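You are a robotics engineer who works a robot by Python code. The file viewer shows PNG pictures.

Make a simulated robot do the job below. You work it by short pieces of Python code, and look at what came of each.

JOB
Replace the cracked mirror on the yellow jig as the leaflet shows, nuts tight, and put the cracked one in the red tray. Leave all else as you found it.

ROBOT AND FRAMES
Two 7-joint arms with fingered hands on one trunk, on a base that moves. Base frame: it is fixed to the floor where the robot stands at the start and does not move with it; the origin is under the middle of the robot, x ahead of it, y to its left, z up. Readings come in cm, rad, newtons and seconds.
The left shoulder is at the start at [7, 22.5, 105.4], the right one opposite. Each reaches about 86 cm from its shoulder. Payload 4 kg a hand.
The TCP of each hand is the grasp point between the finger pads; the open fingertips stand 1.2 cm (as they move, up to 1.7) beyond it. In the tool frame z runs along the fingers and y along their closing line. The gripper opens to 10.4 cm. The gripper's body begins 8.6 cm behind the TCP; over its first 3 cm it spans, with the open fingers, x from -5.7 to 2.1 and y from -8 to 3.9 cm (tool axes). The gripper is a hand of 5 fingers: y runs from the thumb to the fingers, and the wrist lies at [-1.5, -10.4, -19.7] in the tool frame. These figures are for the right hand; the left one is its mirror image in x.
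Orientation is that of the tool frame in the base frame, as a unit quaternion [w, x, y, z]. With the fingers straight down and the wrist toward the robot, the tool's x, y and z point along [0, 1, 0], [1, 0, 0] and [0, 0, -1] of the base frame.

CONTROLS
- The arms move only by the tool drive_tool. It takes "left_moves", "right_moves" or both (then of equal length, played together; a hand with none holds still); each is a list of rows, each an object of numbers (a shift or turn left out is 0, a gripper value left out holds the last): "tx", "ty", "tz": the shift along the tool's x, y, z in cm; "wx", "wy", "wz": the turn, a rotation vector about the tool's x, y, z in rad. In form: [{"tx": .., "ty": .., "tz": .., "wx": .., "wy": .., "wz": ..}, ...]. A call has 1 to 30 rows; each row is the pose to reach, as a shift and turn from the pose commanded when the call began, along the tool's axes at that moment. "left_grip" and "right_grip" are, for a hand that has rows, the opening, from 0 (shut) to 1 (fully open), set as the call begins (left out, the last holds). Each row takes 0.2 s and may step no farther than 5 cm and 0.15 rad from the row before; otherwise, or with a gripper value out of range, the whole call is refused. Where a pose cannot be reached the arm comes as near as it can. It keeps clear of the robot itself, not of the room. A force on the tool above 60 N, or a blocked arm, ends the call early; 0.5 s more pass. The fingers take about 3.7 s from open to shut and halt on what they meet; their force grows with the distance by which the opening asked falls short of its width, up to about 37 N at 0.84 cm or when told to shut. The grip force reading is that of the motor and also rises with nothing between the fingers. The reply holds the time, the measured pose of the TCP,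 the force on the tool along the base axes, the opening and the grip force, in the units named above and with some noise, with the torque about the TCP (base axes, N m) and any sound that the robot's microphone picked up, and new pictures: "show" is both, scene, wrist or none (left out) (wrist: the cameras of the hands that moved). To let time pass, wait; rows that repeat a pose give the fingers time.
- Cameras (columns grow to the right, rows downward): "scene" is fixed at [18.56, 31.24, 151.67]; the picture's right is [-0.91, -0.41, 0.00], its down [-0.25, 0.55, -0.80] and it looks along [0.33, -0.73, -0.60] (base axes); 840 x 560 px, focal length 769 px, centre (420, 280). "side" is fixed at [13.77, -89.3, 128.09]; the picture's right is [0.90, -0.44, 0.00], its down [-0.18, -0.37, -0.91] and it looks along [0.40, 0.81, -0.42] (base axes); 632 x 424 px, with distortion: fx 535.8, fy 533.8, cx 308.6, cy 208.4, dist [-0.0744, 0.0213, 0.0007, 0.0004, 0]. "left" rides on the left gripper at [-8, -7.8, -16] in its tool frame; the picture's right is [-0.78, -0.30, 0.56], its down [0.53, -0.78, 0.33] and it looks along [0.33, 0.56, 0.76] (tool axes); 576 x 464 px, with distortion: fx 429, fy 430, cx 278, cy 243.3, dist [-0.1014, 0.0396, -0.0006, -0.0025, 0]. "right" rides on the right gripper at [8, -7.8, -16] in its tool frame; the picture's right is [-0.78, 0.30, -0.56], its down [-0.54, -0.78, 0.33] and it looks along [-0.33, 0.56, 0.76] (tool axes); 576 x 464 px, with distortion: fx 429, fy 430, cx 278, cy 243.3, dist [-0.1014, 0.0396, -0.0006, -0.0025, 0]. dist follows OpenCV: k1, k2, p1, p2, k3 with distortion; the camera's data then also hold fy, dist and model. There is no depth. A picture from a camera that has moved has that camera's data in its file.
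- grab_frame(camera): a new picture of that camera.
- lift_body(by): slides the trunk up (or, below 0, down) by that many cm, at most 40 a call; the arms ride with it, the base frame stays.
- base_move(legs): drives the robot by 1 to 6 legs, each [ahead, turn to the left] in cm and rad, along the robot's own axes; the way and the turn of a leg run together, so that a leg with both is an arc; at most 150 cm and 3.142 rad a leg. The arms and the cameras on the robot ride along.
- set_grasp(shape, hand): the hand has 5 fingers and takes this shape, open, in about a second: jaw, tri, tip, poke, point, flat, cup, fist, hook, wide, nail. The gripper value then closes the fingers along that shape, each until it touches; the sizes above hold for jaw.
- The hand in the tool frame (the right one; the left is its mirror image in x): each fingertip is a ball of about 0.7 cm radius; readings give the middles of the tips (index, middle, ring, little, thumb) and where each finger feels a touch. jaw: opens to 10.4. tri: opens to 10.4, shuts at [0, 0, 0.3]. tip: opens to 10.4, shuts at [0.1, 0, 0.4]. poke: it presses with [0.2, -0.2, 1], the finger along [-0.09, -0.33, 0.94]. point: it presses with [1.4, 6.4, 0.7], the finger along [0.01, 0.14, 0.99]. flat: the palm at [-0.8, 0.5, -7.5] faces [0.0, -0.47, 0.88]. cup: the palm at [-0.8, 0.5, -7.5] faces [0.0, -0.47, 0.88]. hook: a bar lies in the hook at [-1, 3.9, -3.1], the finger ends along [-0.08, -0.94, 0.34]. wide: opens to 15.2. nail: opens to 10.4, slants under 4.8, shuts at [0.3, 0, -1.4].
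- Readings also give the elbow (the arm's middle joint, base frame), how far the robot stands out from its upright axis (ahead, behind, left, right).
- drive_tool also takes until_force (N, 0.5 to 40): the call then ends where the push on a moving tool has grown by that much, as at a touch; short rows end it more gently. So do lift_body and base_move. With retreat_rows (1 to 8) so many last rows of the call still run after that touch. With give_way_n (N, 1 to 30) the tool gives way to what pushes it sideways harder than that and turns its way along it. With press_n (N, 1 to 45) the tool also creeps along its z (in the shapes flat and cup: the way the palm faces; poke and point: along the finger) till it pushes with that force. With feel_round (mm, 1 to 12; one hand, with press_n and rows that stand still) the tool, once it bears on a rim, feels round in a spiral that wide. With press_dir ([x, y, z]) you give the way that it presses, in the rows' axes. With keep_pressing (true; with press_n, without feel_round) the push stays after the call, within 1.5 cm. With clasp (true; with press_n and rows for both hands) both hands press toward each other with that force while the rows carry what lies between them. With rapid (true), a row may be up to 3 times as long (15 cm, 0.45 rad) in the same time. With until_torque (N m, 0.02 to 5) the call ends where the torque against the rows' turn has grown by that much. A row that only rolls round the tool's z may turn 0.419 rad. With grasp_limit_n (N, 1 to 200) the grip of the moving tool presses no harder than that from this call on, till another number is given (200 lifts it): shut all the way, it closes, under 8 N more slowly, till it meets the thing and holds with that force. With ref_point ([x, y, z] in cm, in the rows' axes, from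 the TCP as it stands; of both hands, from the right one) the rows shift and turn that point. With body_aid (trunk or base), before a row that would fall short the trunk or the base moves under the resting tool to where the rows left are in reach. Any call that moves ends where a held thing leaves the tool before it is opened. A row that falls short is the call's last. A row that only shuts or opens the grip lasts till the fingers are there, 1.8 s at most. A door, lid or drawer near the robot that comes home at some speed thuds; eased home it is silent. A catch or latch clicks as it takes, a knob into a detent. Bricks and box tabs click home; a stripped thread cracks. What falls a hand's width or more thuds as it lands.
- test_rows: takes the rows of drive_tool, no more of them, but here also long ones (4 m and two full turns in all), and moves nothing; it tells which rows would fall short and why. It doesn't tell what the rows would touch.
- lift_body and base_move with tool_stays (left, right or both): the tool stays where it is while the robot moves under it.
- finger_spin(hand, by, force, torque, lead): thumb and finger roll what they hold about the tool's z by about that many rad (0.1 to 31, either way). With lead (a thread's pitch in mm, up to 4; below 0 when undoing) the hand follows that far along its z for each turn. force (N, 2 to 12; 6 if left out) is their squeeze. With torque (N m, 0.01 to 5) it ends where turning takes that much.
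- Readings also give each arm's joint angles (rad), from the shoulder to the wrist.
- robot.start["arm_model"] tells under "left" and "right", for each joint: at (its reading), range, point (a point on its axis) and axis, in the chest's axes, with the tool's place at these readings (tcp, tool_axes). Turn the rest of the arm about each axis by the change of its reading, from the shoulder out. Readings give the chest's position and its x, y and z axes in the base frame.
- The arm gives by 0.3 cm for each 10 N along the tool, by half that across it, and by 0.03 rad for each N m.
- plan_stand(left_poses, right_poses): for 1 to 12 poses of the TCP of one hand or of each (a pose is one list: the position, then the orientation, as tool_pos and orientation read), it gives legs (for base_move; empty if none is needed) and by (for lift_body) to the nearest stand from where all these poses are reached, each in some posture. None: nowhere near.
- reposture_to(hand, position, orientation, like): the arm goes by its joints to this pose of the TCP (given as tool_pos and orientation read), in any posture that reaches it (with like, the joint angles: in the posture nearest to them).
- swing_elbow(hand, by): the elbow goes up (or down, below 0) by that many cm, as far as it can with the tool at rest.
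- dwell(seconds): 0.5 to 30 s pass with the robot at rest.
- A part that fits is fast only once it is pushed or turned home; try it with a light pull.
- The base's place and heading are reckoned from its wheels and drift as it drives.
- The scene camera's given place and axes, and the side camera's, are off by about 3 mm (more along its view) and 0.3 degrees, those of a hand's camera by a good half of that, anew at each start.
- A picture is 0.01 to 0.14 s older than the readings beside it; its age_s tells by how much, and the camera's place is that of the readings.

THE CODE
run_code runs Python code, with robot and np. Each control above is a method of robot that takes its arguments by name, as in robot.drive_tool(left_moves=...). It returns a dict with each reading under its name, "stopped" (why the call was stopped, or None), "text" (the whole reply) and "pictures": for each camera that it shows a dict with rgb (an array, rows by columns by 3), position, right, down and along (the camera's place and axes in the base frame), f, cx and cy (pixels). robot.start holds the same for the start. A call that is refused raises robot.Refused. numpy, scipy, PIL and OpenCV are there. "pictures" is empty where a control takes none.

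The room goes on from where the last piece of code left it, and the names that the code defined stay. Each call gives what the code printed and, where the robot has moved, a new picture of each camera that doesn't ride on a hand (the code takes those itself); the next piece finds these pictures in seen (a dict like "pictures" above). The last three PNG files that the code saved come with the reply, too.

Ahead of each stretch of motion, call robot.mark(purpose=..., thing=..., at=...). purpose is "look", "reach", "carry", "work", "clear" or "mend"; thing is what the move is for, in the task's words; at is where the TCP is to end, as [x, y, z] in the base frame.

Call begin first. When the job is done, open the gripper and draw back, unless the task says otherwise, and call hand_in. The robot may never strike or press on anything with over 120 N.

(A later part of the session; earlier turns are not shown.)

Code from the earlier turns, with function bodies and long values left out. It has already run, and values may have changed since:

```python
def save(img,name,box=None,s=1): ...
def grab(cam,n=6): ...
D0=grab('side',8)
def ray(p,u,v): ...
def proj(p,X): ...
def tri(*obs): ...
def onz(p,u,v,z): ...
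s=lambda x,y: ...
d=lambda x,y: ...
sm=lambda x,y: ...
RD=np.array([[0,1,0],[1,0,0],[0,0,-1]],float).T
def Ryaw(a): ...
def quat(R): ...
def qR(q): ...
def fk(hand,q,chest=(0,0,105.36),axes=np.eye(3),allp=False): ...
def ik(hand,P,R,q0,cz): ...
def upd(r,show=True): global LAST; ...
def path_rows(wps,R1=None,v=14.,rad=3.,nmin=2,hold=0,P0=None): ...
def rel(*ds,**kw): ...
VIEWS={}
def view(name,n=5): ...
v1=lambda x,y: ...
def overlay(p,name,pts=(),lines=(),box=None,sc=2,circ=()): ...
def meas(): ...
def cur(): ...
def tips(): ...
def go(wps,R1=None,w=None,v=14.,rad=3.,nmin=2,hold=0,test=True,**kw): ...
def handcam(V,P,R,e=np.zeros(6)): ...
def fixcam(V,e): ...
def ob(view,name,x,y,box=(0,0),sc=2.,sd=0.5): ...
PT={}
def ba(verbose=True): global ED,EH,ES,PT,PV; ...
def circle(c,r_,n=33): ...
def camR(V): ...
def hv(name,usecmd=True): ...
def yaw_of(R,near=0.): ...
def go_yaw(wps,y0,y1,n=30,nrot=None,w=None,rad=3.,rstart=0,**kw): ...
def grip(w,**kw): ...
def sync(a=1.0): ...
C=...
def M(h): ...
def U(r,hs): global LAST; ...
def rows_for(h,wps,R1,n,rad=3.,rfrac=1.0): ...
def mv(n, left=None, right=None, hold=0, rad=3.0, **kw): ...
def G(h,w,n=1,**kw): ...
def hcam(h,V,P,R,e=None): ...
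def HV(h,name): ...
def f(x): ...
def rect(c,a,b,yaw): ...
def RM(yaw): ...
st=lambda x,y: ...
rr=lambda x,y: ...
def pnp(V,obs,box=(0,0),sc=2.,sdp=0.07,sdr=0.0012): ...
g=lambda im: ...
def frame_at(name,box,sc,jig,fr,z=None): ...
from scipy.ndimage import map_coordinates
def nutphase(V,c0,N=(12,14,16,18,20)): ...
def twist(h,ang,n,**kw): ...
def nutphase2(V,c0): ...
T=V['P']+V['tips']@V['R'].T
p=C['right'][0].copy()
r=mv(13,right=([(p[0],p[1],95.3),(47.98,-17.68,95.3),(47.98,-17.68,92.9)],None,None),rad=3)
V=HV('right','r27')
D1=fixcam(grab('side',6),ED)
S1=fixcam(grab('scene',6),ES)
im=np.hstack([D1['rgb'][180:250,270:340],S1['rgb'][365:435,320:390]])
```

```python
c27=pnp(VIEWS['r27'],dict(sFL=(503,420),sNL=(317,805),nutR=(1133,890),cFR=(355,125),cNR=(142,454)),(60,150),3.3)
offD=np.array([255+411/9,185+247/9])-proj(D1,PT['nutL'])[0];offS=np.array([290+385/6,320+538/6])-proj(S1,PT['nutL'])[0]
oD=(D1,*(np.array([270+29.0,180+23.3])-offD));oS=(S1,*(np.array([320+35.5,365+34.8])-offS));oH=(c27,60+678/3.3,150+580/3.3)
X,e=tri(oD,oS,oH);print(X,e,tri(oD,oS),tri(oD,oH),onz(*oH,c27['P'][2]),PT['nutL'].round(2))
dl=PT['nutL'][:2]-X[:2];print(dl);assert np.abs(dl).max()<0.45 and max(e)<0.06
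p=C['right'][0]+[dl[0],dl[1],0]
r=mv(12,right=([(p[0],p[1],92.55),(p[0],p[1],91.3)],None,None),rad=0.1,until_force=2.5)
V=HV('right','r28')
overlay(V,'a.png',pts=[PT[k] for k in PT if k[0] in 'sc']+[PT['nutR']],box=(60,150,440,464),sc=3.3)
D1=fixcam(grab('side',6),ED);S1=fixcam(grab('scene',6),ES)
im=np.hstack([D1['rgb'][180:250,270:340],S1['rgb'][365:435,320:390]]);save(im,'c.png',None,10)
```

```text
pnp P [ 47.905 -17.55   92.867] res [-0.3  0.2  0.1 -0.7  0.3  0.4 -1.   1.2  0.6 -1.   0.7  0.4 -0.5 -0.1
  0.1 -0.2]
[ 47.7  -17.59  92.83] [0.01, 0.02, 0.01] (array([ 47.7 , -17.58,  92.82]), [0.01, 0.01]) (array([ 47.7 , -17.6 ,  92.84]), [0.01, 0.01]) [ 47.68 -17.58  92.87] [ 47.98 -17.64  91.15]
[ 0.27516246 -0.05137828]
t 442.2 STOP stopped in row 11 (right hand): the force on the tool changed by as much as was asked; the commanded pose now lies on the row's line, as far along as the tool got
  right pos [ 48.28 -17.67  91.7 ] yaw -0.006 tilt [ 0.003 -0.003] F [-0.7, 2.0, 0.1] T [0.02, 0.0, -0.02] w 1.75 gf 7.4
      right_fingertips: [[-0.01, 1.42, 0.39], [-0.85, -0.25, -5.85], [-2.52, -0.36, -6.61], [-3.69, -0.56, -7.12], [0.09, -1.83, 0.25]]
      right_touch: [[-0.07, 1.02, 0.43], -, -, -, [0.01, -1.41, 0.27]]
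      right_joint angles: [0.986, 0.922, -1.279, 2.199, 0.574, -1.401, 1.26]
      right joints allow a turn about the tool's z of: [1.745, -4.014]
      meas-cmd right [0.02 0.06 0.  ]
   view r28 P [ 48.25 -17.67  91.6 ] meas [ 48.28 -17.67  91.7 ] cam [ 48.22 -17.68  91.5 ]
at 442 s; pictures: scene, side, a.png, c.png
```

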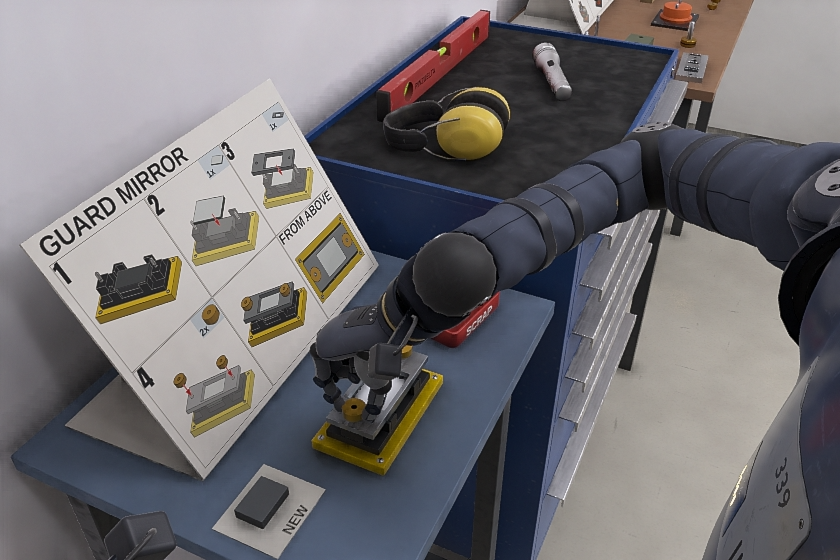

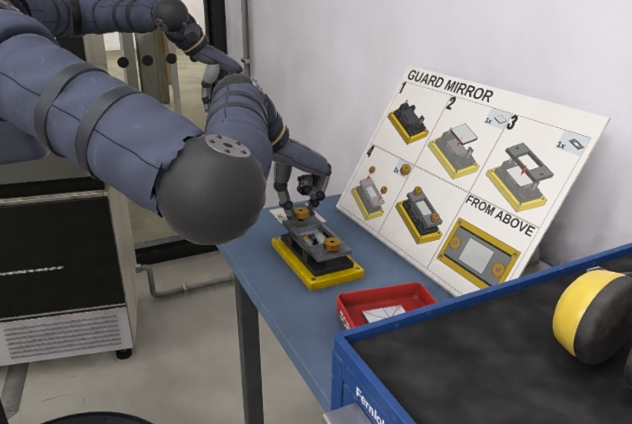

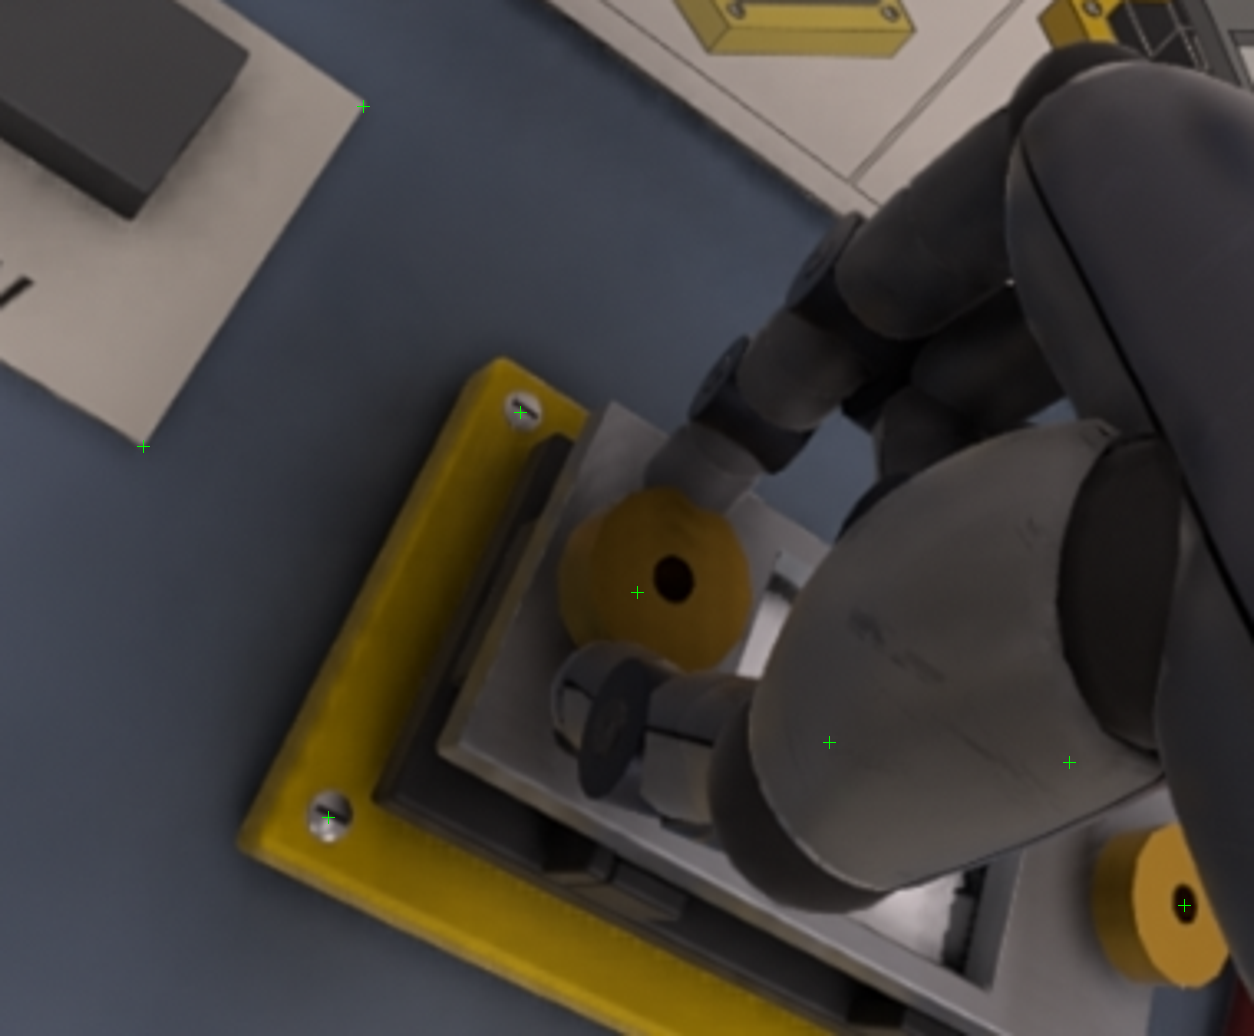

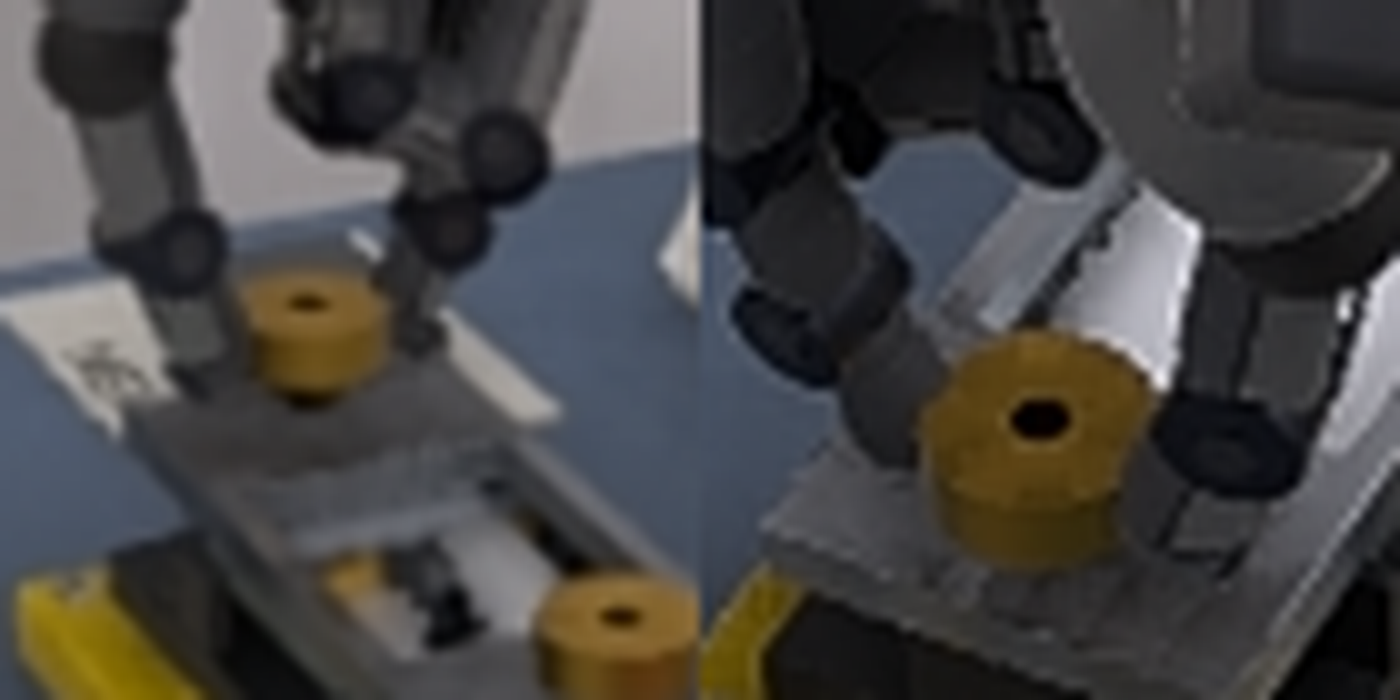

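```python
robot.mark(purpose='work',thing='left nut',at=[47.98,-17.65,91.1])
r=U(robot.finger_spin(hand='right',by=19.5,force=8,lead=1.0),['right'])
V=HV('right','r29');print(nutphase2(V,PT['nutL']))
overlay(V,'a.png',pts=[PT[k] for k in PT if k[0] in 'c']+[PT['nutR'],PT['nutL'],PT['sFL'],PT['sNL']],box=(60,150,440,464),sc=3.3)
D1=fixcam(grab('side',6),ED)
im=np.hstack([D0['rgb'][190:245,270:335],D1['rgb'][190:245,270:335]]);save(im,'b.png',None,11)
def holec(P_,u,v):
    a=P_['f32'].sum(-1);y0,x0=int(v)-2,int(u)-4;s_=a[y0:y0+5,x0:x0+9];w=np.clip(np.percentile(s_,70)-s_,0,None)**2
    yy,xx=np.mgrid[:5,:9];return round(x0+0.5+(w*xx).sum()/w.sum(),2),round(y0+0.5+(w*yy).sum()/w.sum(),2)
print('L',holec(D0,300.7,212.4),holec(D1,300.7,212.4),'R',holec(D0,332,241.5),holec(D1,332,241.5))
```

```text
t 499.6  
  right pos [ 48.31 -17.83  91.27] yaw -0.006 tilt [ 0.003 -0.003] F [-0.3, 1.1, 0.2] T [0.02, -0.03, -0.01] w 2.74 gf 0.0
      right_fingertips: [[0.58, 1.88, 0.43], [-0.75, -0.31, -5.1], [-2.52, -0.49, -5.96], [-3.71, -0.67, -6.64], [-0.49, -2.27, 0.3]]
      right_touch: [-, -, -, -, [-0.34, -1.52, 0.32]]
      right_joint angles: [0.981, 0.922, -1.281, 2.194, 0.565, -1.395, 1.26]
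      fingers rolled: 19.53
      strokes: 29
   view r29 P [ 48.35 -17.77  91.24] meas [ 48.31 -17.83  91.27] cam [ 48.38 -17.71  91.21]
((0.0081, 0.152), array([0.04, 0.01, 0.  ]))
L (np.float64(300.83), np.float64(212.68)) (np.float64(300.75), np.float64(212.81)) R (np.float64(332.11), np.float64(241.76)) (np.float64(332.15), np.float64(241.83))
at 500 s; pictures: scene, side, a.png, b.png
```

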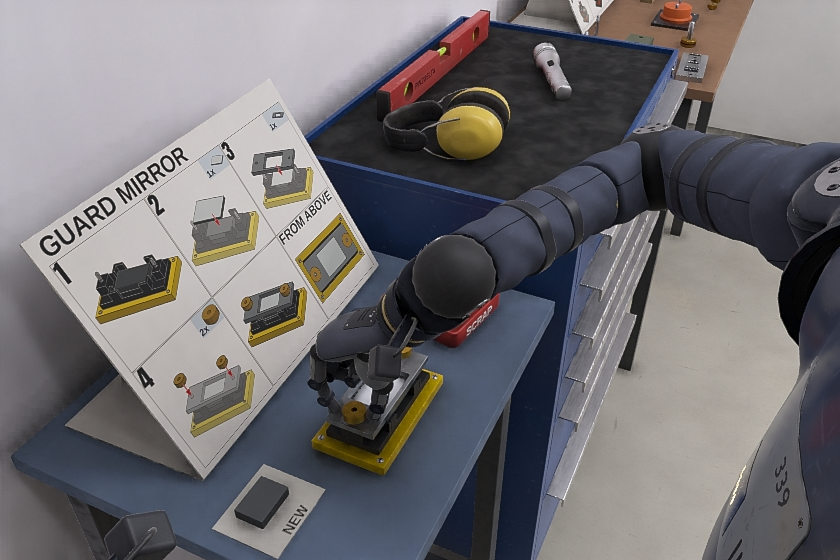

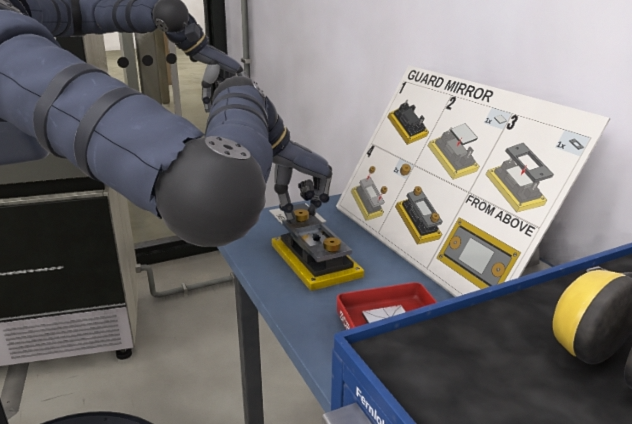

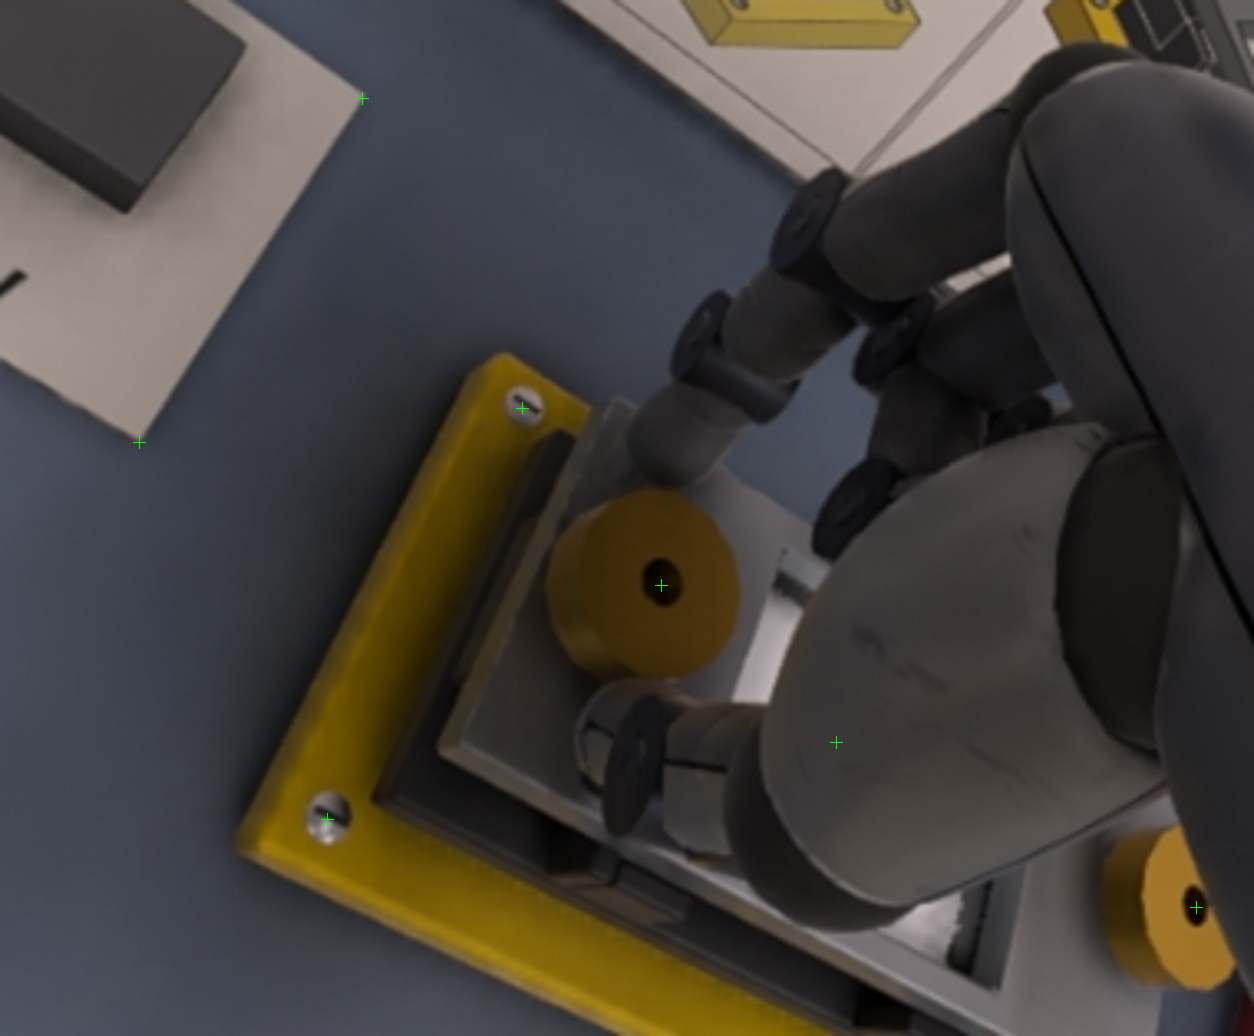

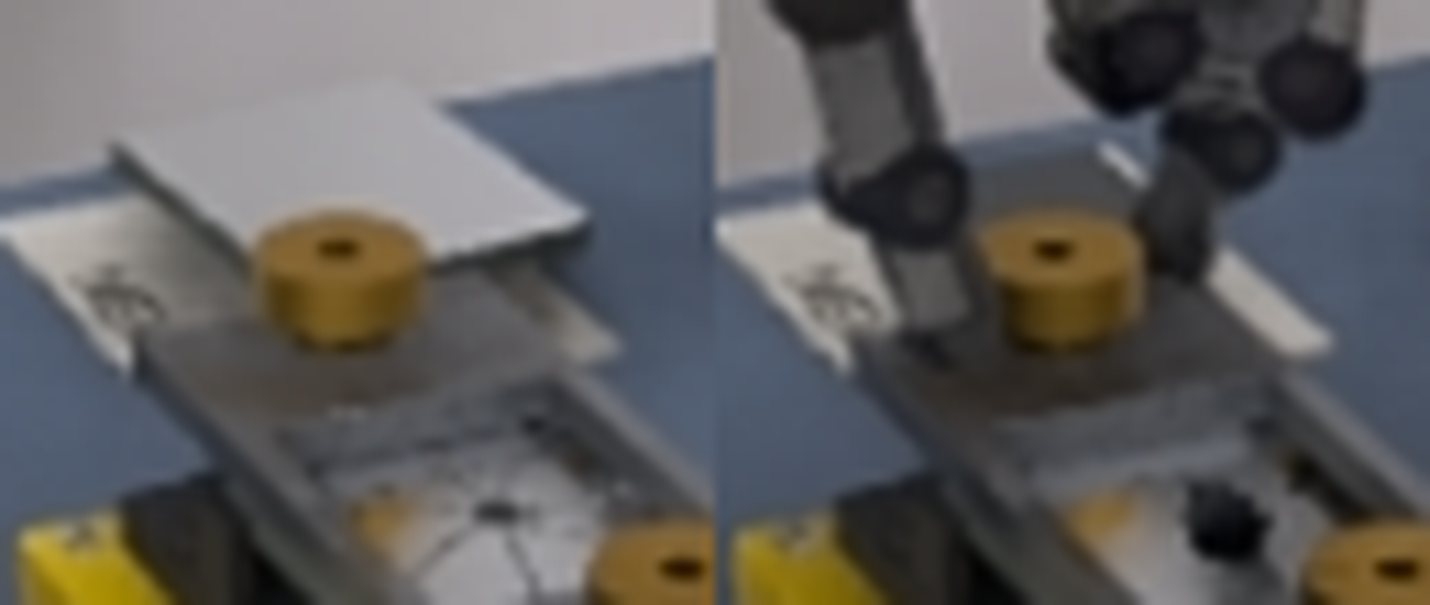

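```python
C['right']=[np.array([48.31,-17.76,91.24]),Ryaw(-0.006)]
r=mv(2,right=([(48.04,-17.65,91.12)],None,0),hold=3,grasp_limit_n=14)
V=HV('right','r30');print(nutphase2(V,PT['nutL']))
print(robot.test_rows(right_moves=[dict(wz=0.05*(k+1)) for k in range(24)])['text'])
r=twist('right',1.2,26,until_torque=0.16)
V=HV('right','r31');print(nutphase2(V,PT['nutL']))
im=np.hstack([VIEWS[k]['rgb'][260:400,200:330] for k in('r30','r31')]);save(g(im.astype(float)),'a.png',None,5.5)
```

```text
t 501.1  
  right pos [ 48.04 -17.71  91.14] yaw -0.008 tilt [ 0.001 -0.001] F [0.7, 0.7, -0.8] T [0.02, 0.0, 0.03] w 2.0 gf 13.5
      right_mean force: [0.8, -0.4, 0.51]
      right_fingertips: [[0.04, 1.56, 0.47], [-0.84, -0.24, -5.27], [-2.47, -0.81, -6.04], [-3.59, -0.78, -6.72], [-0.07, -1.68, 0.33]]
      right_touch: [[0.0, 1.23, 0.45], -, -, -, [0.07, -1.24, 0.33]]
      right_joint angles: [0.976, 0.923, -1.283, 2.201, 0.559, -1.398, 1.265]
      right joints allow a turn about the tool's z of: [1.745, -4.014]
      meas-cmd right [ 0.   -0.06  0.02]
   view r30 P [ 48.08 -17.77  91.11] meas [ 48.04 -17.71  91.14] cam [ 48.12 -17.83  91.08]
((0.0067, 0.126), array([ 0.05, -0.01,  0.  ]))
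every row is in reach
right fingertips at the last pose, as now bent (base frame): [[48.6, -19.1, 90.7], [47.1, -17.5, 96.4], [45.4, -17.8, 97.2], [44.3, -18.1, 97.8], [47.4, -16.0, 90.8]]
t 505.4 STOP stopped in row 11 (right hand): the torque grew by the amount asked; the commanded pose is now the measured one
  right pos [ 47.93 -17.58  91.04] yaw -0.452 tilt [-0.002 -0.004] F [-0.4, -1.3, 1.0] T [0.01, -0.01, 0.14] w 1.93 gf 14.1
      right_fingertips: [[0.08, 1.57, 0.44], [-0.77, -0.35, -5.98], [-2.51, -0.39, -6.61], [-3.74, -0.5, -7.07], [-0.18, -1.67, 0.32]]
      right_touch: [[-0.01, 1.22, 0.37], -, -, -, [-0.08, -1.19, 0.32]]
      right_joint angles: [0.941, 0.75, -1.246, 2.159, 0.468, -1.791, 1.632]
      right joints allow a turn about the tool's z of: [1.222, -4.538]
   view r31 P [ 47.94 -17.62  91.07] meas [ 47.93 -17.58  91.04] cam [ 47.95 -17.67  91.1 ]
((0.0114, -0.106), array([-0.06,  0.04,  0.  ]))
at 505 s; pictures: scene, side, a.png
```

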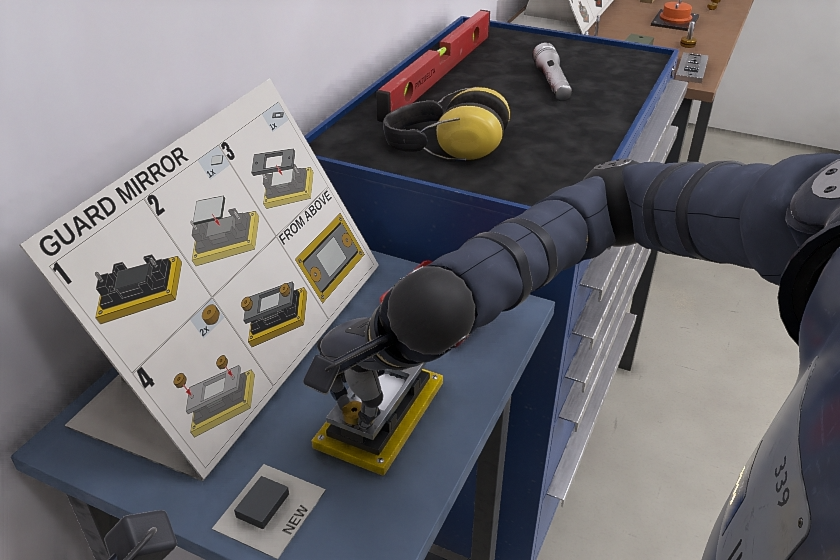

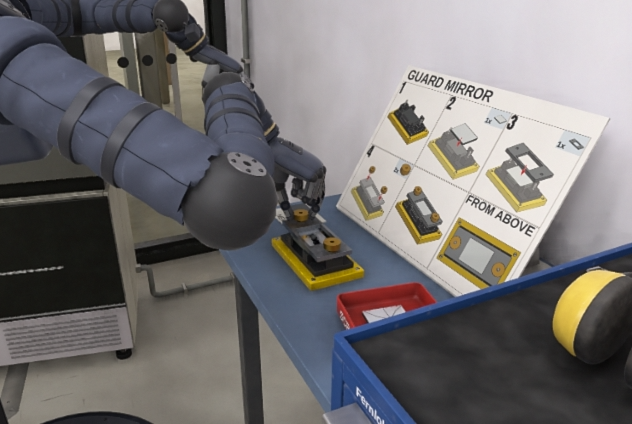

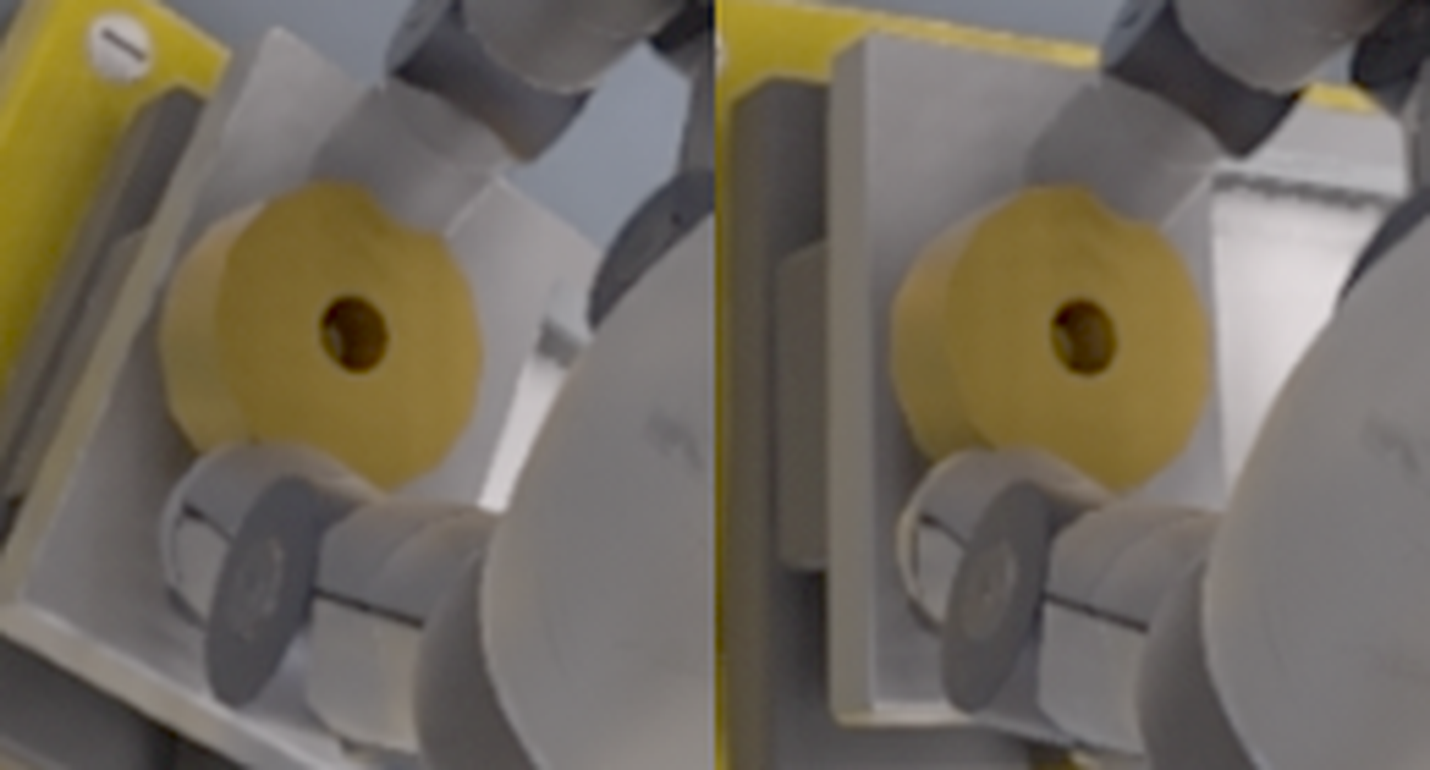

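```python
r=twist('right',0.3,12,until_torque=0.09)
V=HV('right','r32');print(nutphase2(V,PT['nutL']))
im=np.hstack([VIEWS[k]['rgb'][260:400,200:330] for k in('r31','r32')]);save(g(im.astype(float)),'a.png',None,5.5)
```

```text
t 510.0 STOP stopped in row 12 (right hand): the torque grew by the amount asked; the commanded pose is now the measured one
  right pos [ 47.91 -17.61  91.07] yaw -0.737 tilt [-0.002 -0.005] F [-0.4, 0.6, 0.2] T [0.01, -0.01, 0.26] w 1.88 gf 14.5
      right_fingertips: [[0.08, 1.57, 0.44], [-0.77, -0.35, -5.98], [-2.51, -0.39, -6.61], [-3.74, -0.5, -7.07], [0.02, -1.85, 0.34]]
      right_touch: [[0.01, 1.25, 0.39], -, -, -, [0.19, -1.2, 0.26]]
      right_joint angles: [0.941, 0.648, -1.229, 2.087, 0.475, -1.998, 1.854]
      right joints allow a turn about the tool's z of: [0.873, -4.887]
   view r32 P [ 48.02 -17.7   91.09] meas [ 47.91 -17.61  91.07] cam [ 48.13 -17.8   91.1 ]
((0.0112, 0.086), array([0.05, 0.01, 0.  ]))
at 510 s; pictures: scene, side, a.png
```

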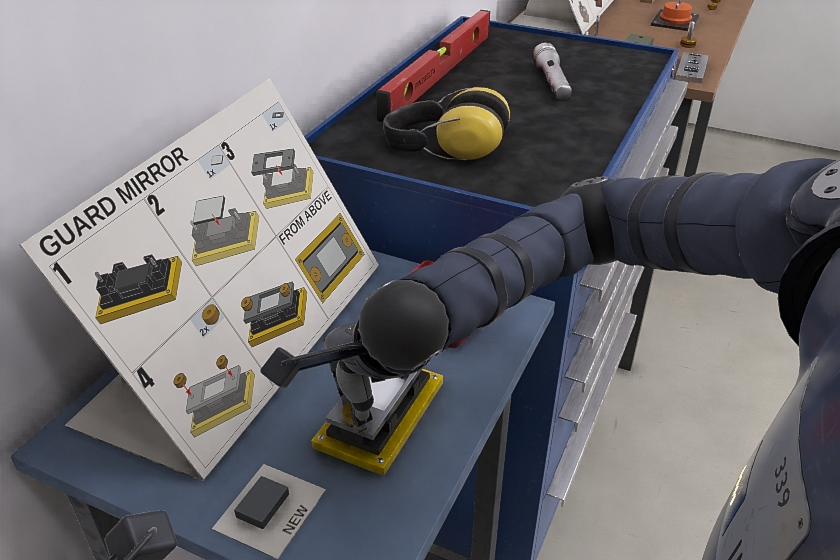

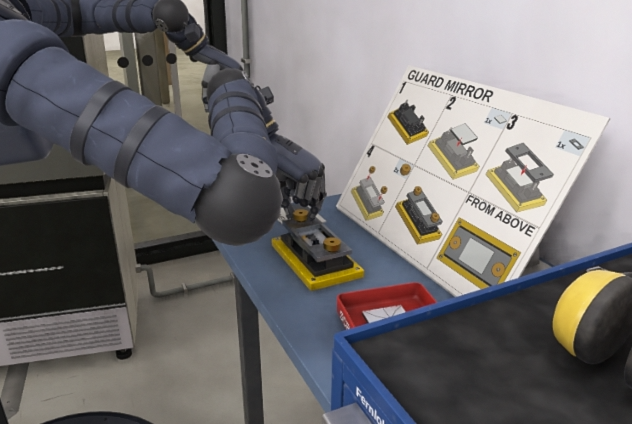

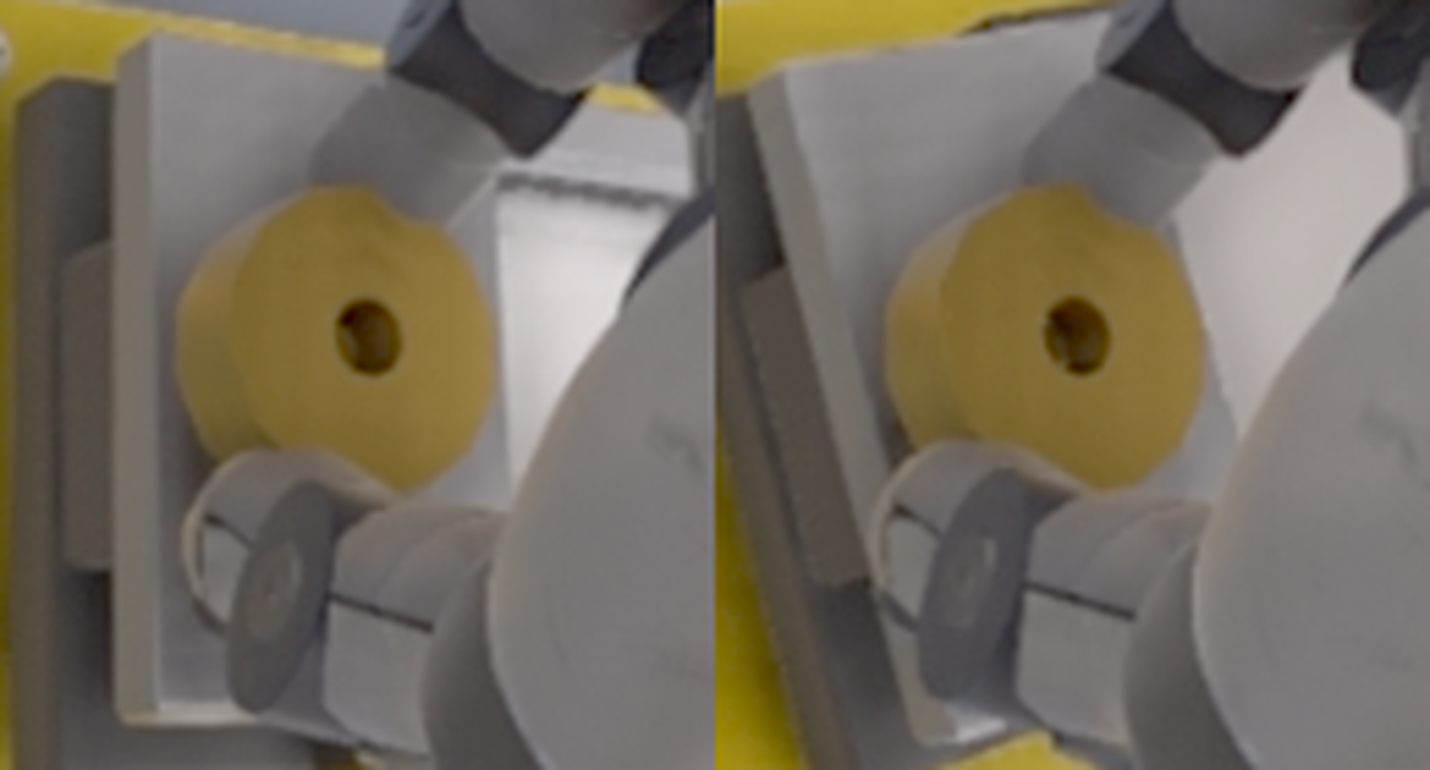

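```python
print([ln for ln in r['text'].split('\n') if 'sound' in ln or 'heard' in ln])
V=VIEWS['r32'];C['right']=[np.array([47.95,-17.64,91.08]),V['R'].copy()]
robot.mark(purpose='clear',thing='left nut',at=[47.95,-17.64,94.5])
r=G('right',3.6)
V=HV('right','r33');print(nutphase2(V,PT['nutL']))
robot.mark(purpose='reach',thing='right nut',at=[47.76,-28.84,91.1])
p=C['right'][0].copy()
r=mv(13,right=([(p[0],p[1],95.3),(47.78,-28.84,95.3),(47.78,-28.84,92.8)],Ryaw(0.1),None),rad=2.5)
V=HV('right','r34');print(nutphase2(V,PT['nutR']),nutphase2(V,PT['nutL']))
overlay(V,'a.png',pts=[PT['nutR'],PT['nutL']],sc=2.2)
S1=fixcam(grab('scene',12),ES);overlay(S1,'c.png',box=(290,320,470,490),sc=6)
```

```text
[]
t 511.5  
  right pos [ 47.93 -17.6   91.06] yaw -0.746 tilt [-0.004 -0.006] F [-0.2, 0.5, -0.4] T [0.0, -0.01, 0.04] w 3.58 gf 0.0
      right_mean force: [-0.18, -0.12, -0.11]
      right_fingertips: [[-0.04, 2.56, 0.43], [-0.9, -0.36, -4.79], [-2.53, -0.65, -5.75], [-3.55, -0.89, -6.46], [0.15, -2.67, 0.3]]
      right_joint angles: [0.941, 0.644, -1.227, 2.086, 0.475, -2.004, 1.859]
      right joints allow a turn about the tool's z of: [0.873, -4.887]
   view r33 P [ 47.96 -17.62  91.07] meas [ 47.93 -17.6   91.06] cam [ 47.98 -17.64  91.08]
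((0.0102, 0.117), array([-0.04,  0.08,  0.  ]))
t 514.5  
  right pos [ 47.79 -28.92  92.81] yaw 0.093 tilt [-0.002  0.004] F [-0.6, -0.6, -0.6] T [0.0, -0.01, -0.01] w 3.61 gf 0.1
      right_fingertips: [[-0.04, 2.56, 0.43], [-0.91, -0.36, -4.69], [-2.46, -0.6, -5.53], [-3.73, -0.75, -6.15], [0.15, -2.67, 0.3]]
      right_joint angles: [0.913, 1.288, -1.155, 2.182, 0.798, -1.058, 0.929]
      right joints allow a turn about the tool's z of: [2.094, -3.665]
      meas-cmd right [ 0.01 -0.08  0.01]
   view r34 P [ 47.81 -28.91  92.83] meas [ 47.79 -28.92  92.81] cam [ 47.83 -28.9   92.84]
((0.011, 0.008), array([-0.03,  0.09,  0.  ])) ((0.0126, 0.115), array([-0.02,  0.04,  0.  ]))
at 515 s; pictures: scene, side, a.png, c.png
```

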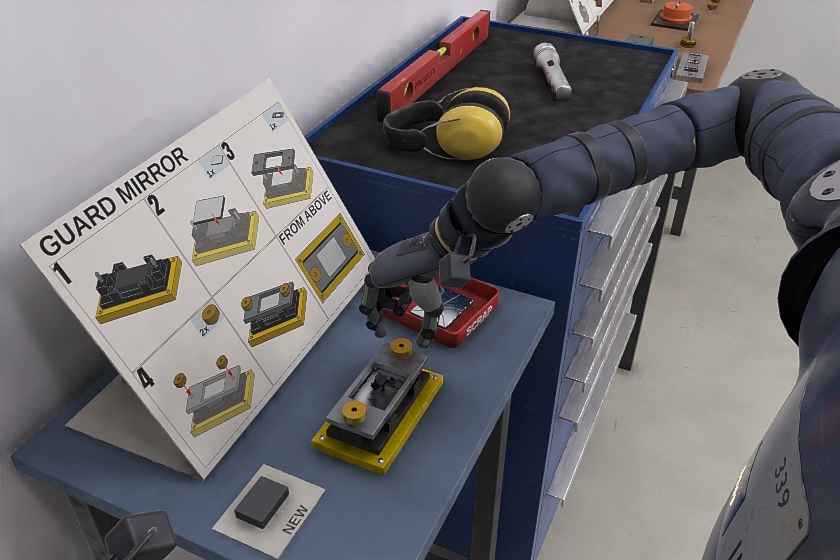

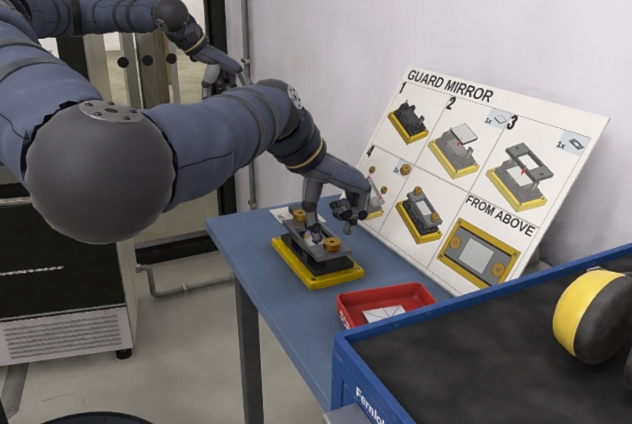

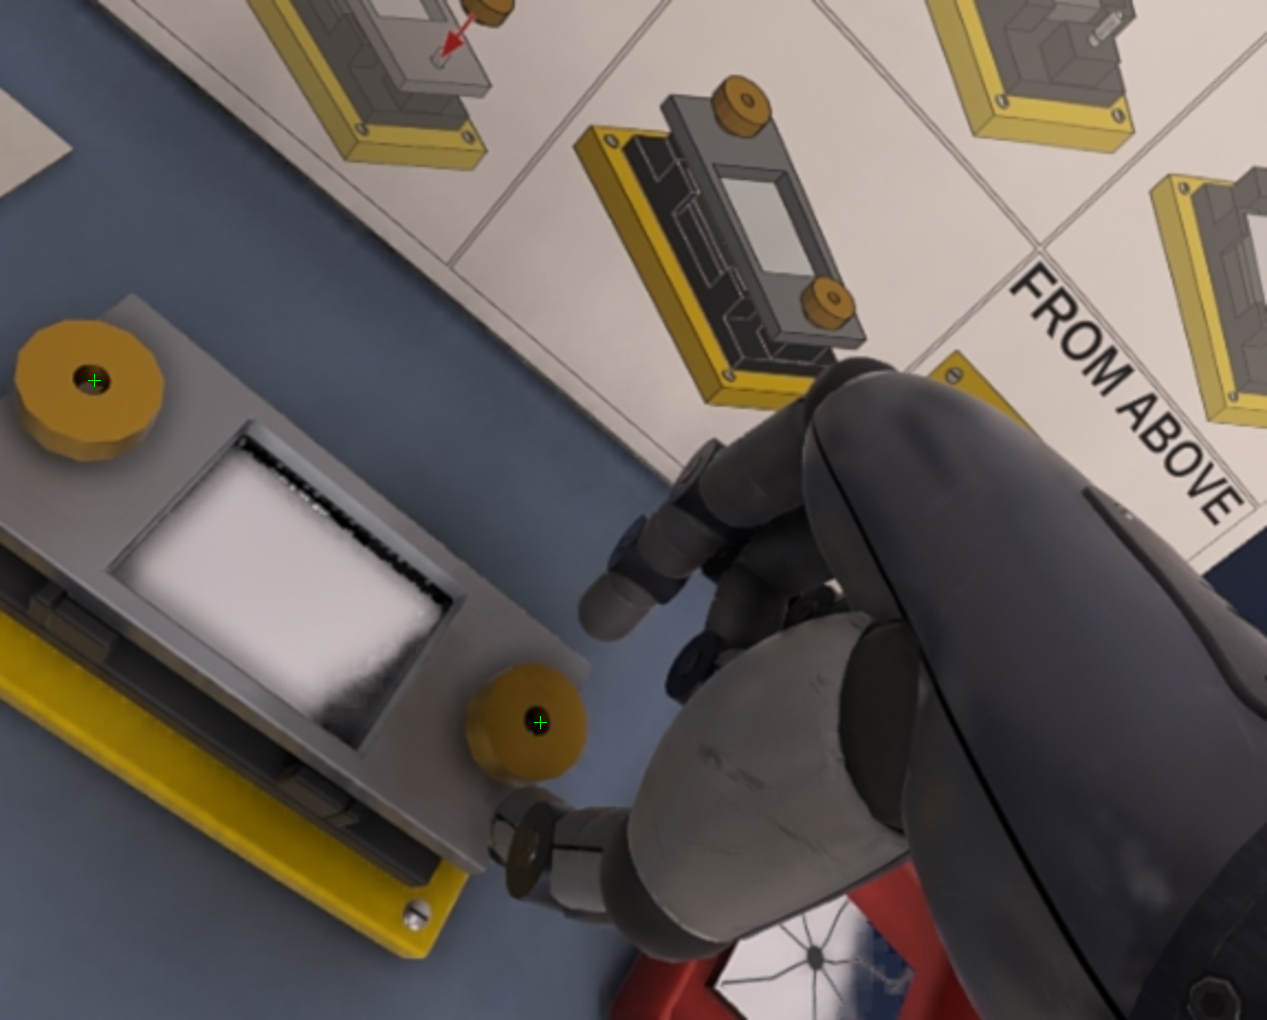

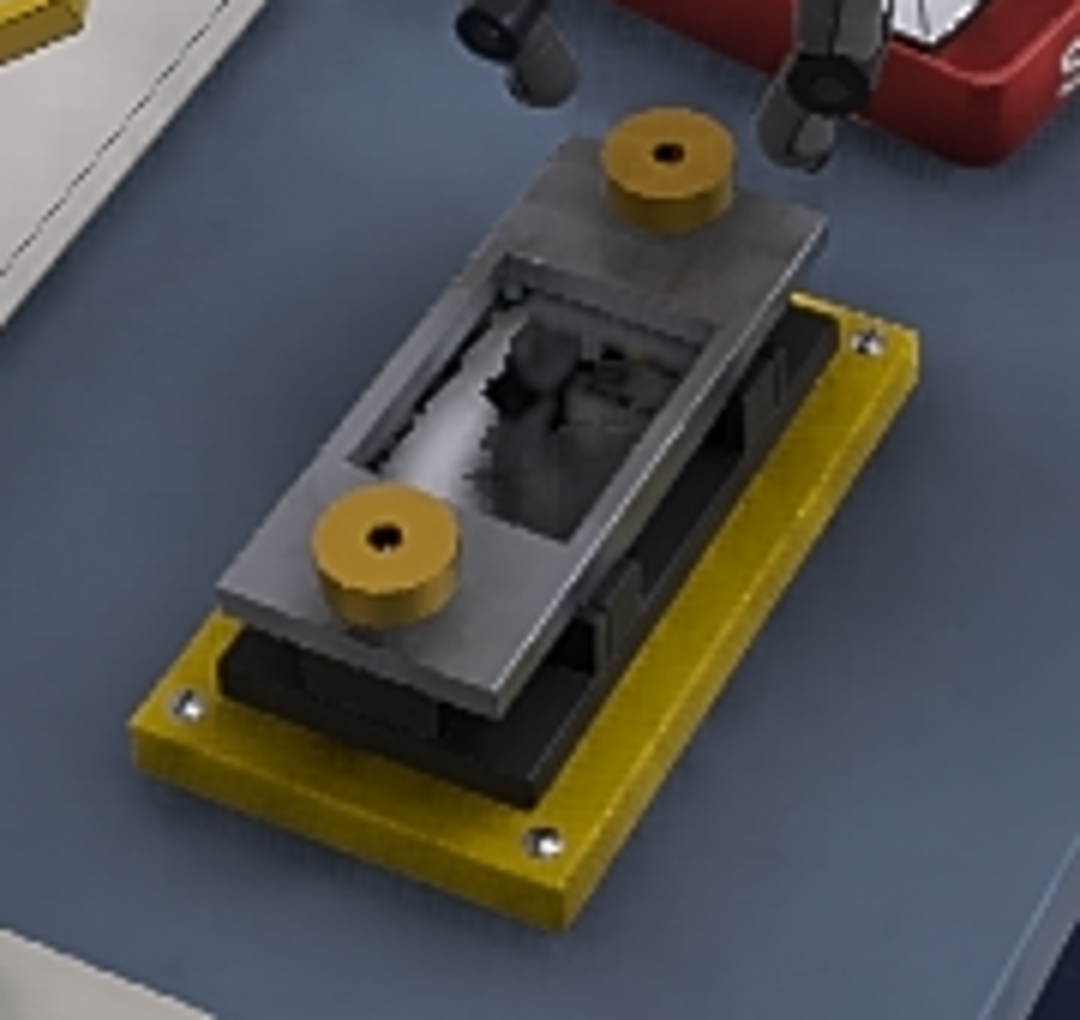

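```python
r=mv(4,right=([(47.76,-28.76,91.1)],None,None),until_force=4)
assert not r['stopped']
robot.mark(purpose='work',thing='right nut',at=[47.76,-28.84,91.1])
r=G('right',0,n=4,grasp_limit_n=14)
V=HV('right','r35');print(nutphase2(V,PT['nutR']))
r=twist('right',0.8,24,until_torque=0.24)
V=HV('right','r36');print(nutphase2(V,PT['nutR']),nutphase2(V,PT['nutL']))
save(V['rgb'],'a.png',None,2)
```

```text
t 515.9  
  right pos [ 47.76 -28.88  91.03] yaw 0.092 tilt [-0.     0.003] F [0.5, 0.3, 0.4] T [-0.02, -0.03, 0.01] w 3.61 gf 0.1
      right_fingertips: [[-0.04, 2.56, 0.43], [-0.91, -0.36, -4.69], [-2.46, -0.6, -5.53], [-3.73, -0.75, -6.15], [0.15, -2.67, 0.3]]
      right_joint angles: [0.876, 1.272, -1.171, 2.164, 0.745, -1.028, 0.951]
      right joints allow a turn about the tool's z of: [2.094, -3.665]
      meas-cmd right [ 0.   -0.12 -0.07]
t 518.0  
  right pos [ 47.78 -28.88  91.07] yaw 0.092 tilt [-0.001  0.001] F [0.6, 1.1, 0.1] T [0.0, -0.01, -0.01] w 1.91 gf 6.0
      right_mean force: [0.06, 0.17, 0.15]
      right_fingertips: [[0.13, 1.76, 0.41], [-0.94, -0.29, -5.78], [-2.52, -0.57, -6.37], [-3.71, -0.58, -7.04], [-0.04, -1.94, 0.34]]
      right_touch: [[-0.08, 1.21, 0.41], -, -, -, [-0.04, -1.43, 0.31]]
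      right_joint angles: [0.876, 1.272, -1.171, 2.164, 0.745, -1.03, 0.951]
      right joints allow a turn about the tool's z of: [2.094, -3.665]
   view r35 P [ 47.74 -28.85  91.06] meas [ 47.78 -28.88  91.07] cam [ 47.71 -28.81  91.05]
((0.0115, -0.005), array([-0.11,  0.02,  0.  ]))
t 525.6 STOP stopped in row 21 (right hand): the torque grew by the amount asked; the commanded pose is now the measured one
  right pos [ 47.89 -28.73  91.1 ] yaw -0.559 tilt [0. 0.] F [-0.6, -0.1, 0.2] T [-0.01, -0.01, 0.22] w 1.9 gf 14.0
      right_fingertips: [[0.06, 1.51, 0.39], [-0.89, -0.21, -5.84], [-2.54, -0.36, -6.53], [-3.7, -0.46, -6.99], [0.0, -1.81, 0.28]]
      right_touch: [[-0.05, 1.19, 0.31], -, -, -, [0.09, -1.32, 0.3]]
      right_joint angles: [0.869, 1.065, -1.147, 2.185, 0.543, -1.602, 1.588]
      right joints allow a turn about the tool's z of: [1.396, -4.363]
   view r36 P [ 47.87 -28.75  91.11] meas [ 47.89 -28.73  91.1 ] cam [ 47.86 -28.76  91.11]
code51:7: RuntimeWarning: Mean of empty slice.
  m=b<0.86*np.median(b);c[:2]+=g[m].mean(0)
numpy/_core/_methods.py:136: RuntimeWarning: invalid value encountered in divide
  ret = um.true_divide(
((0.0083, -0.1), array([0.04, 0.08, 0.  ])) ((0.0, 0.0), array([nan, nan,  0.]))
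at 526 s; pictures: scene, side, a.png
```

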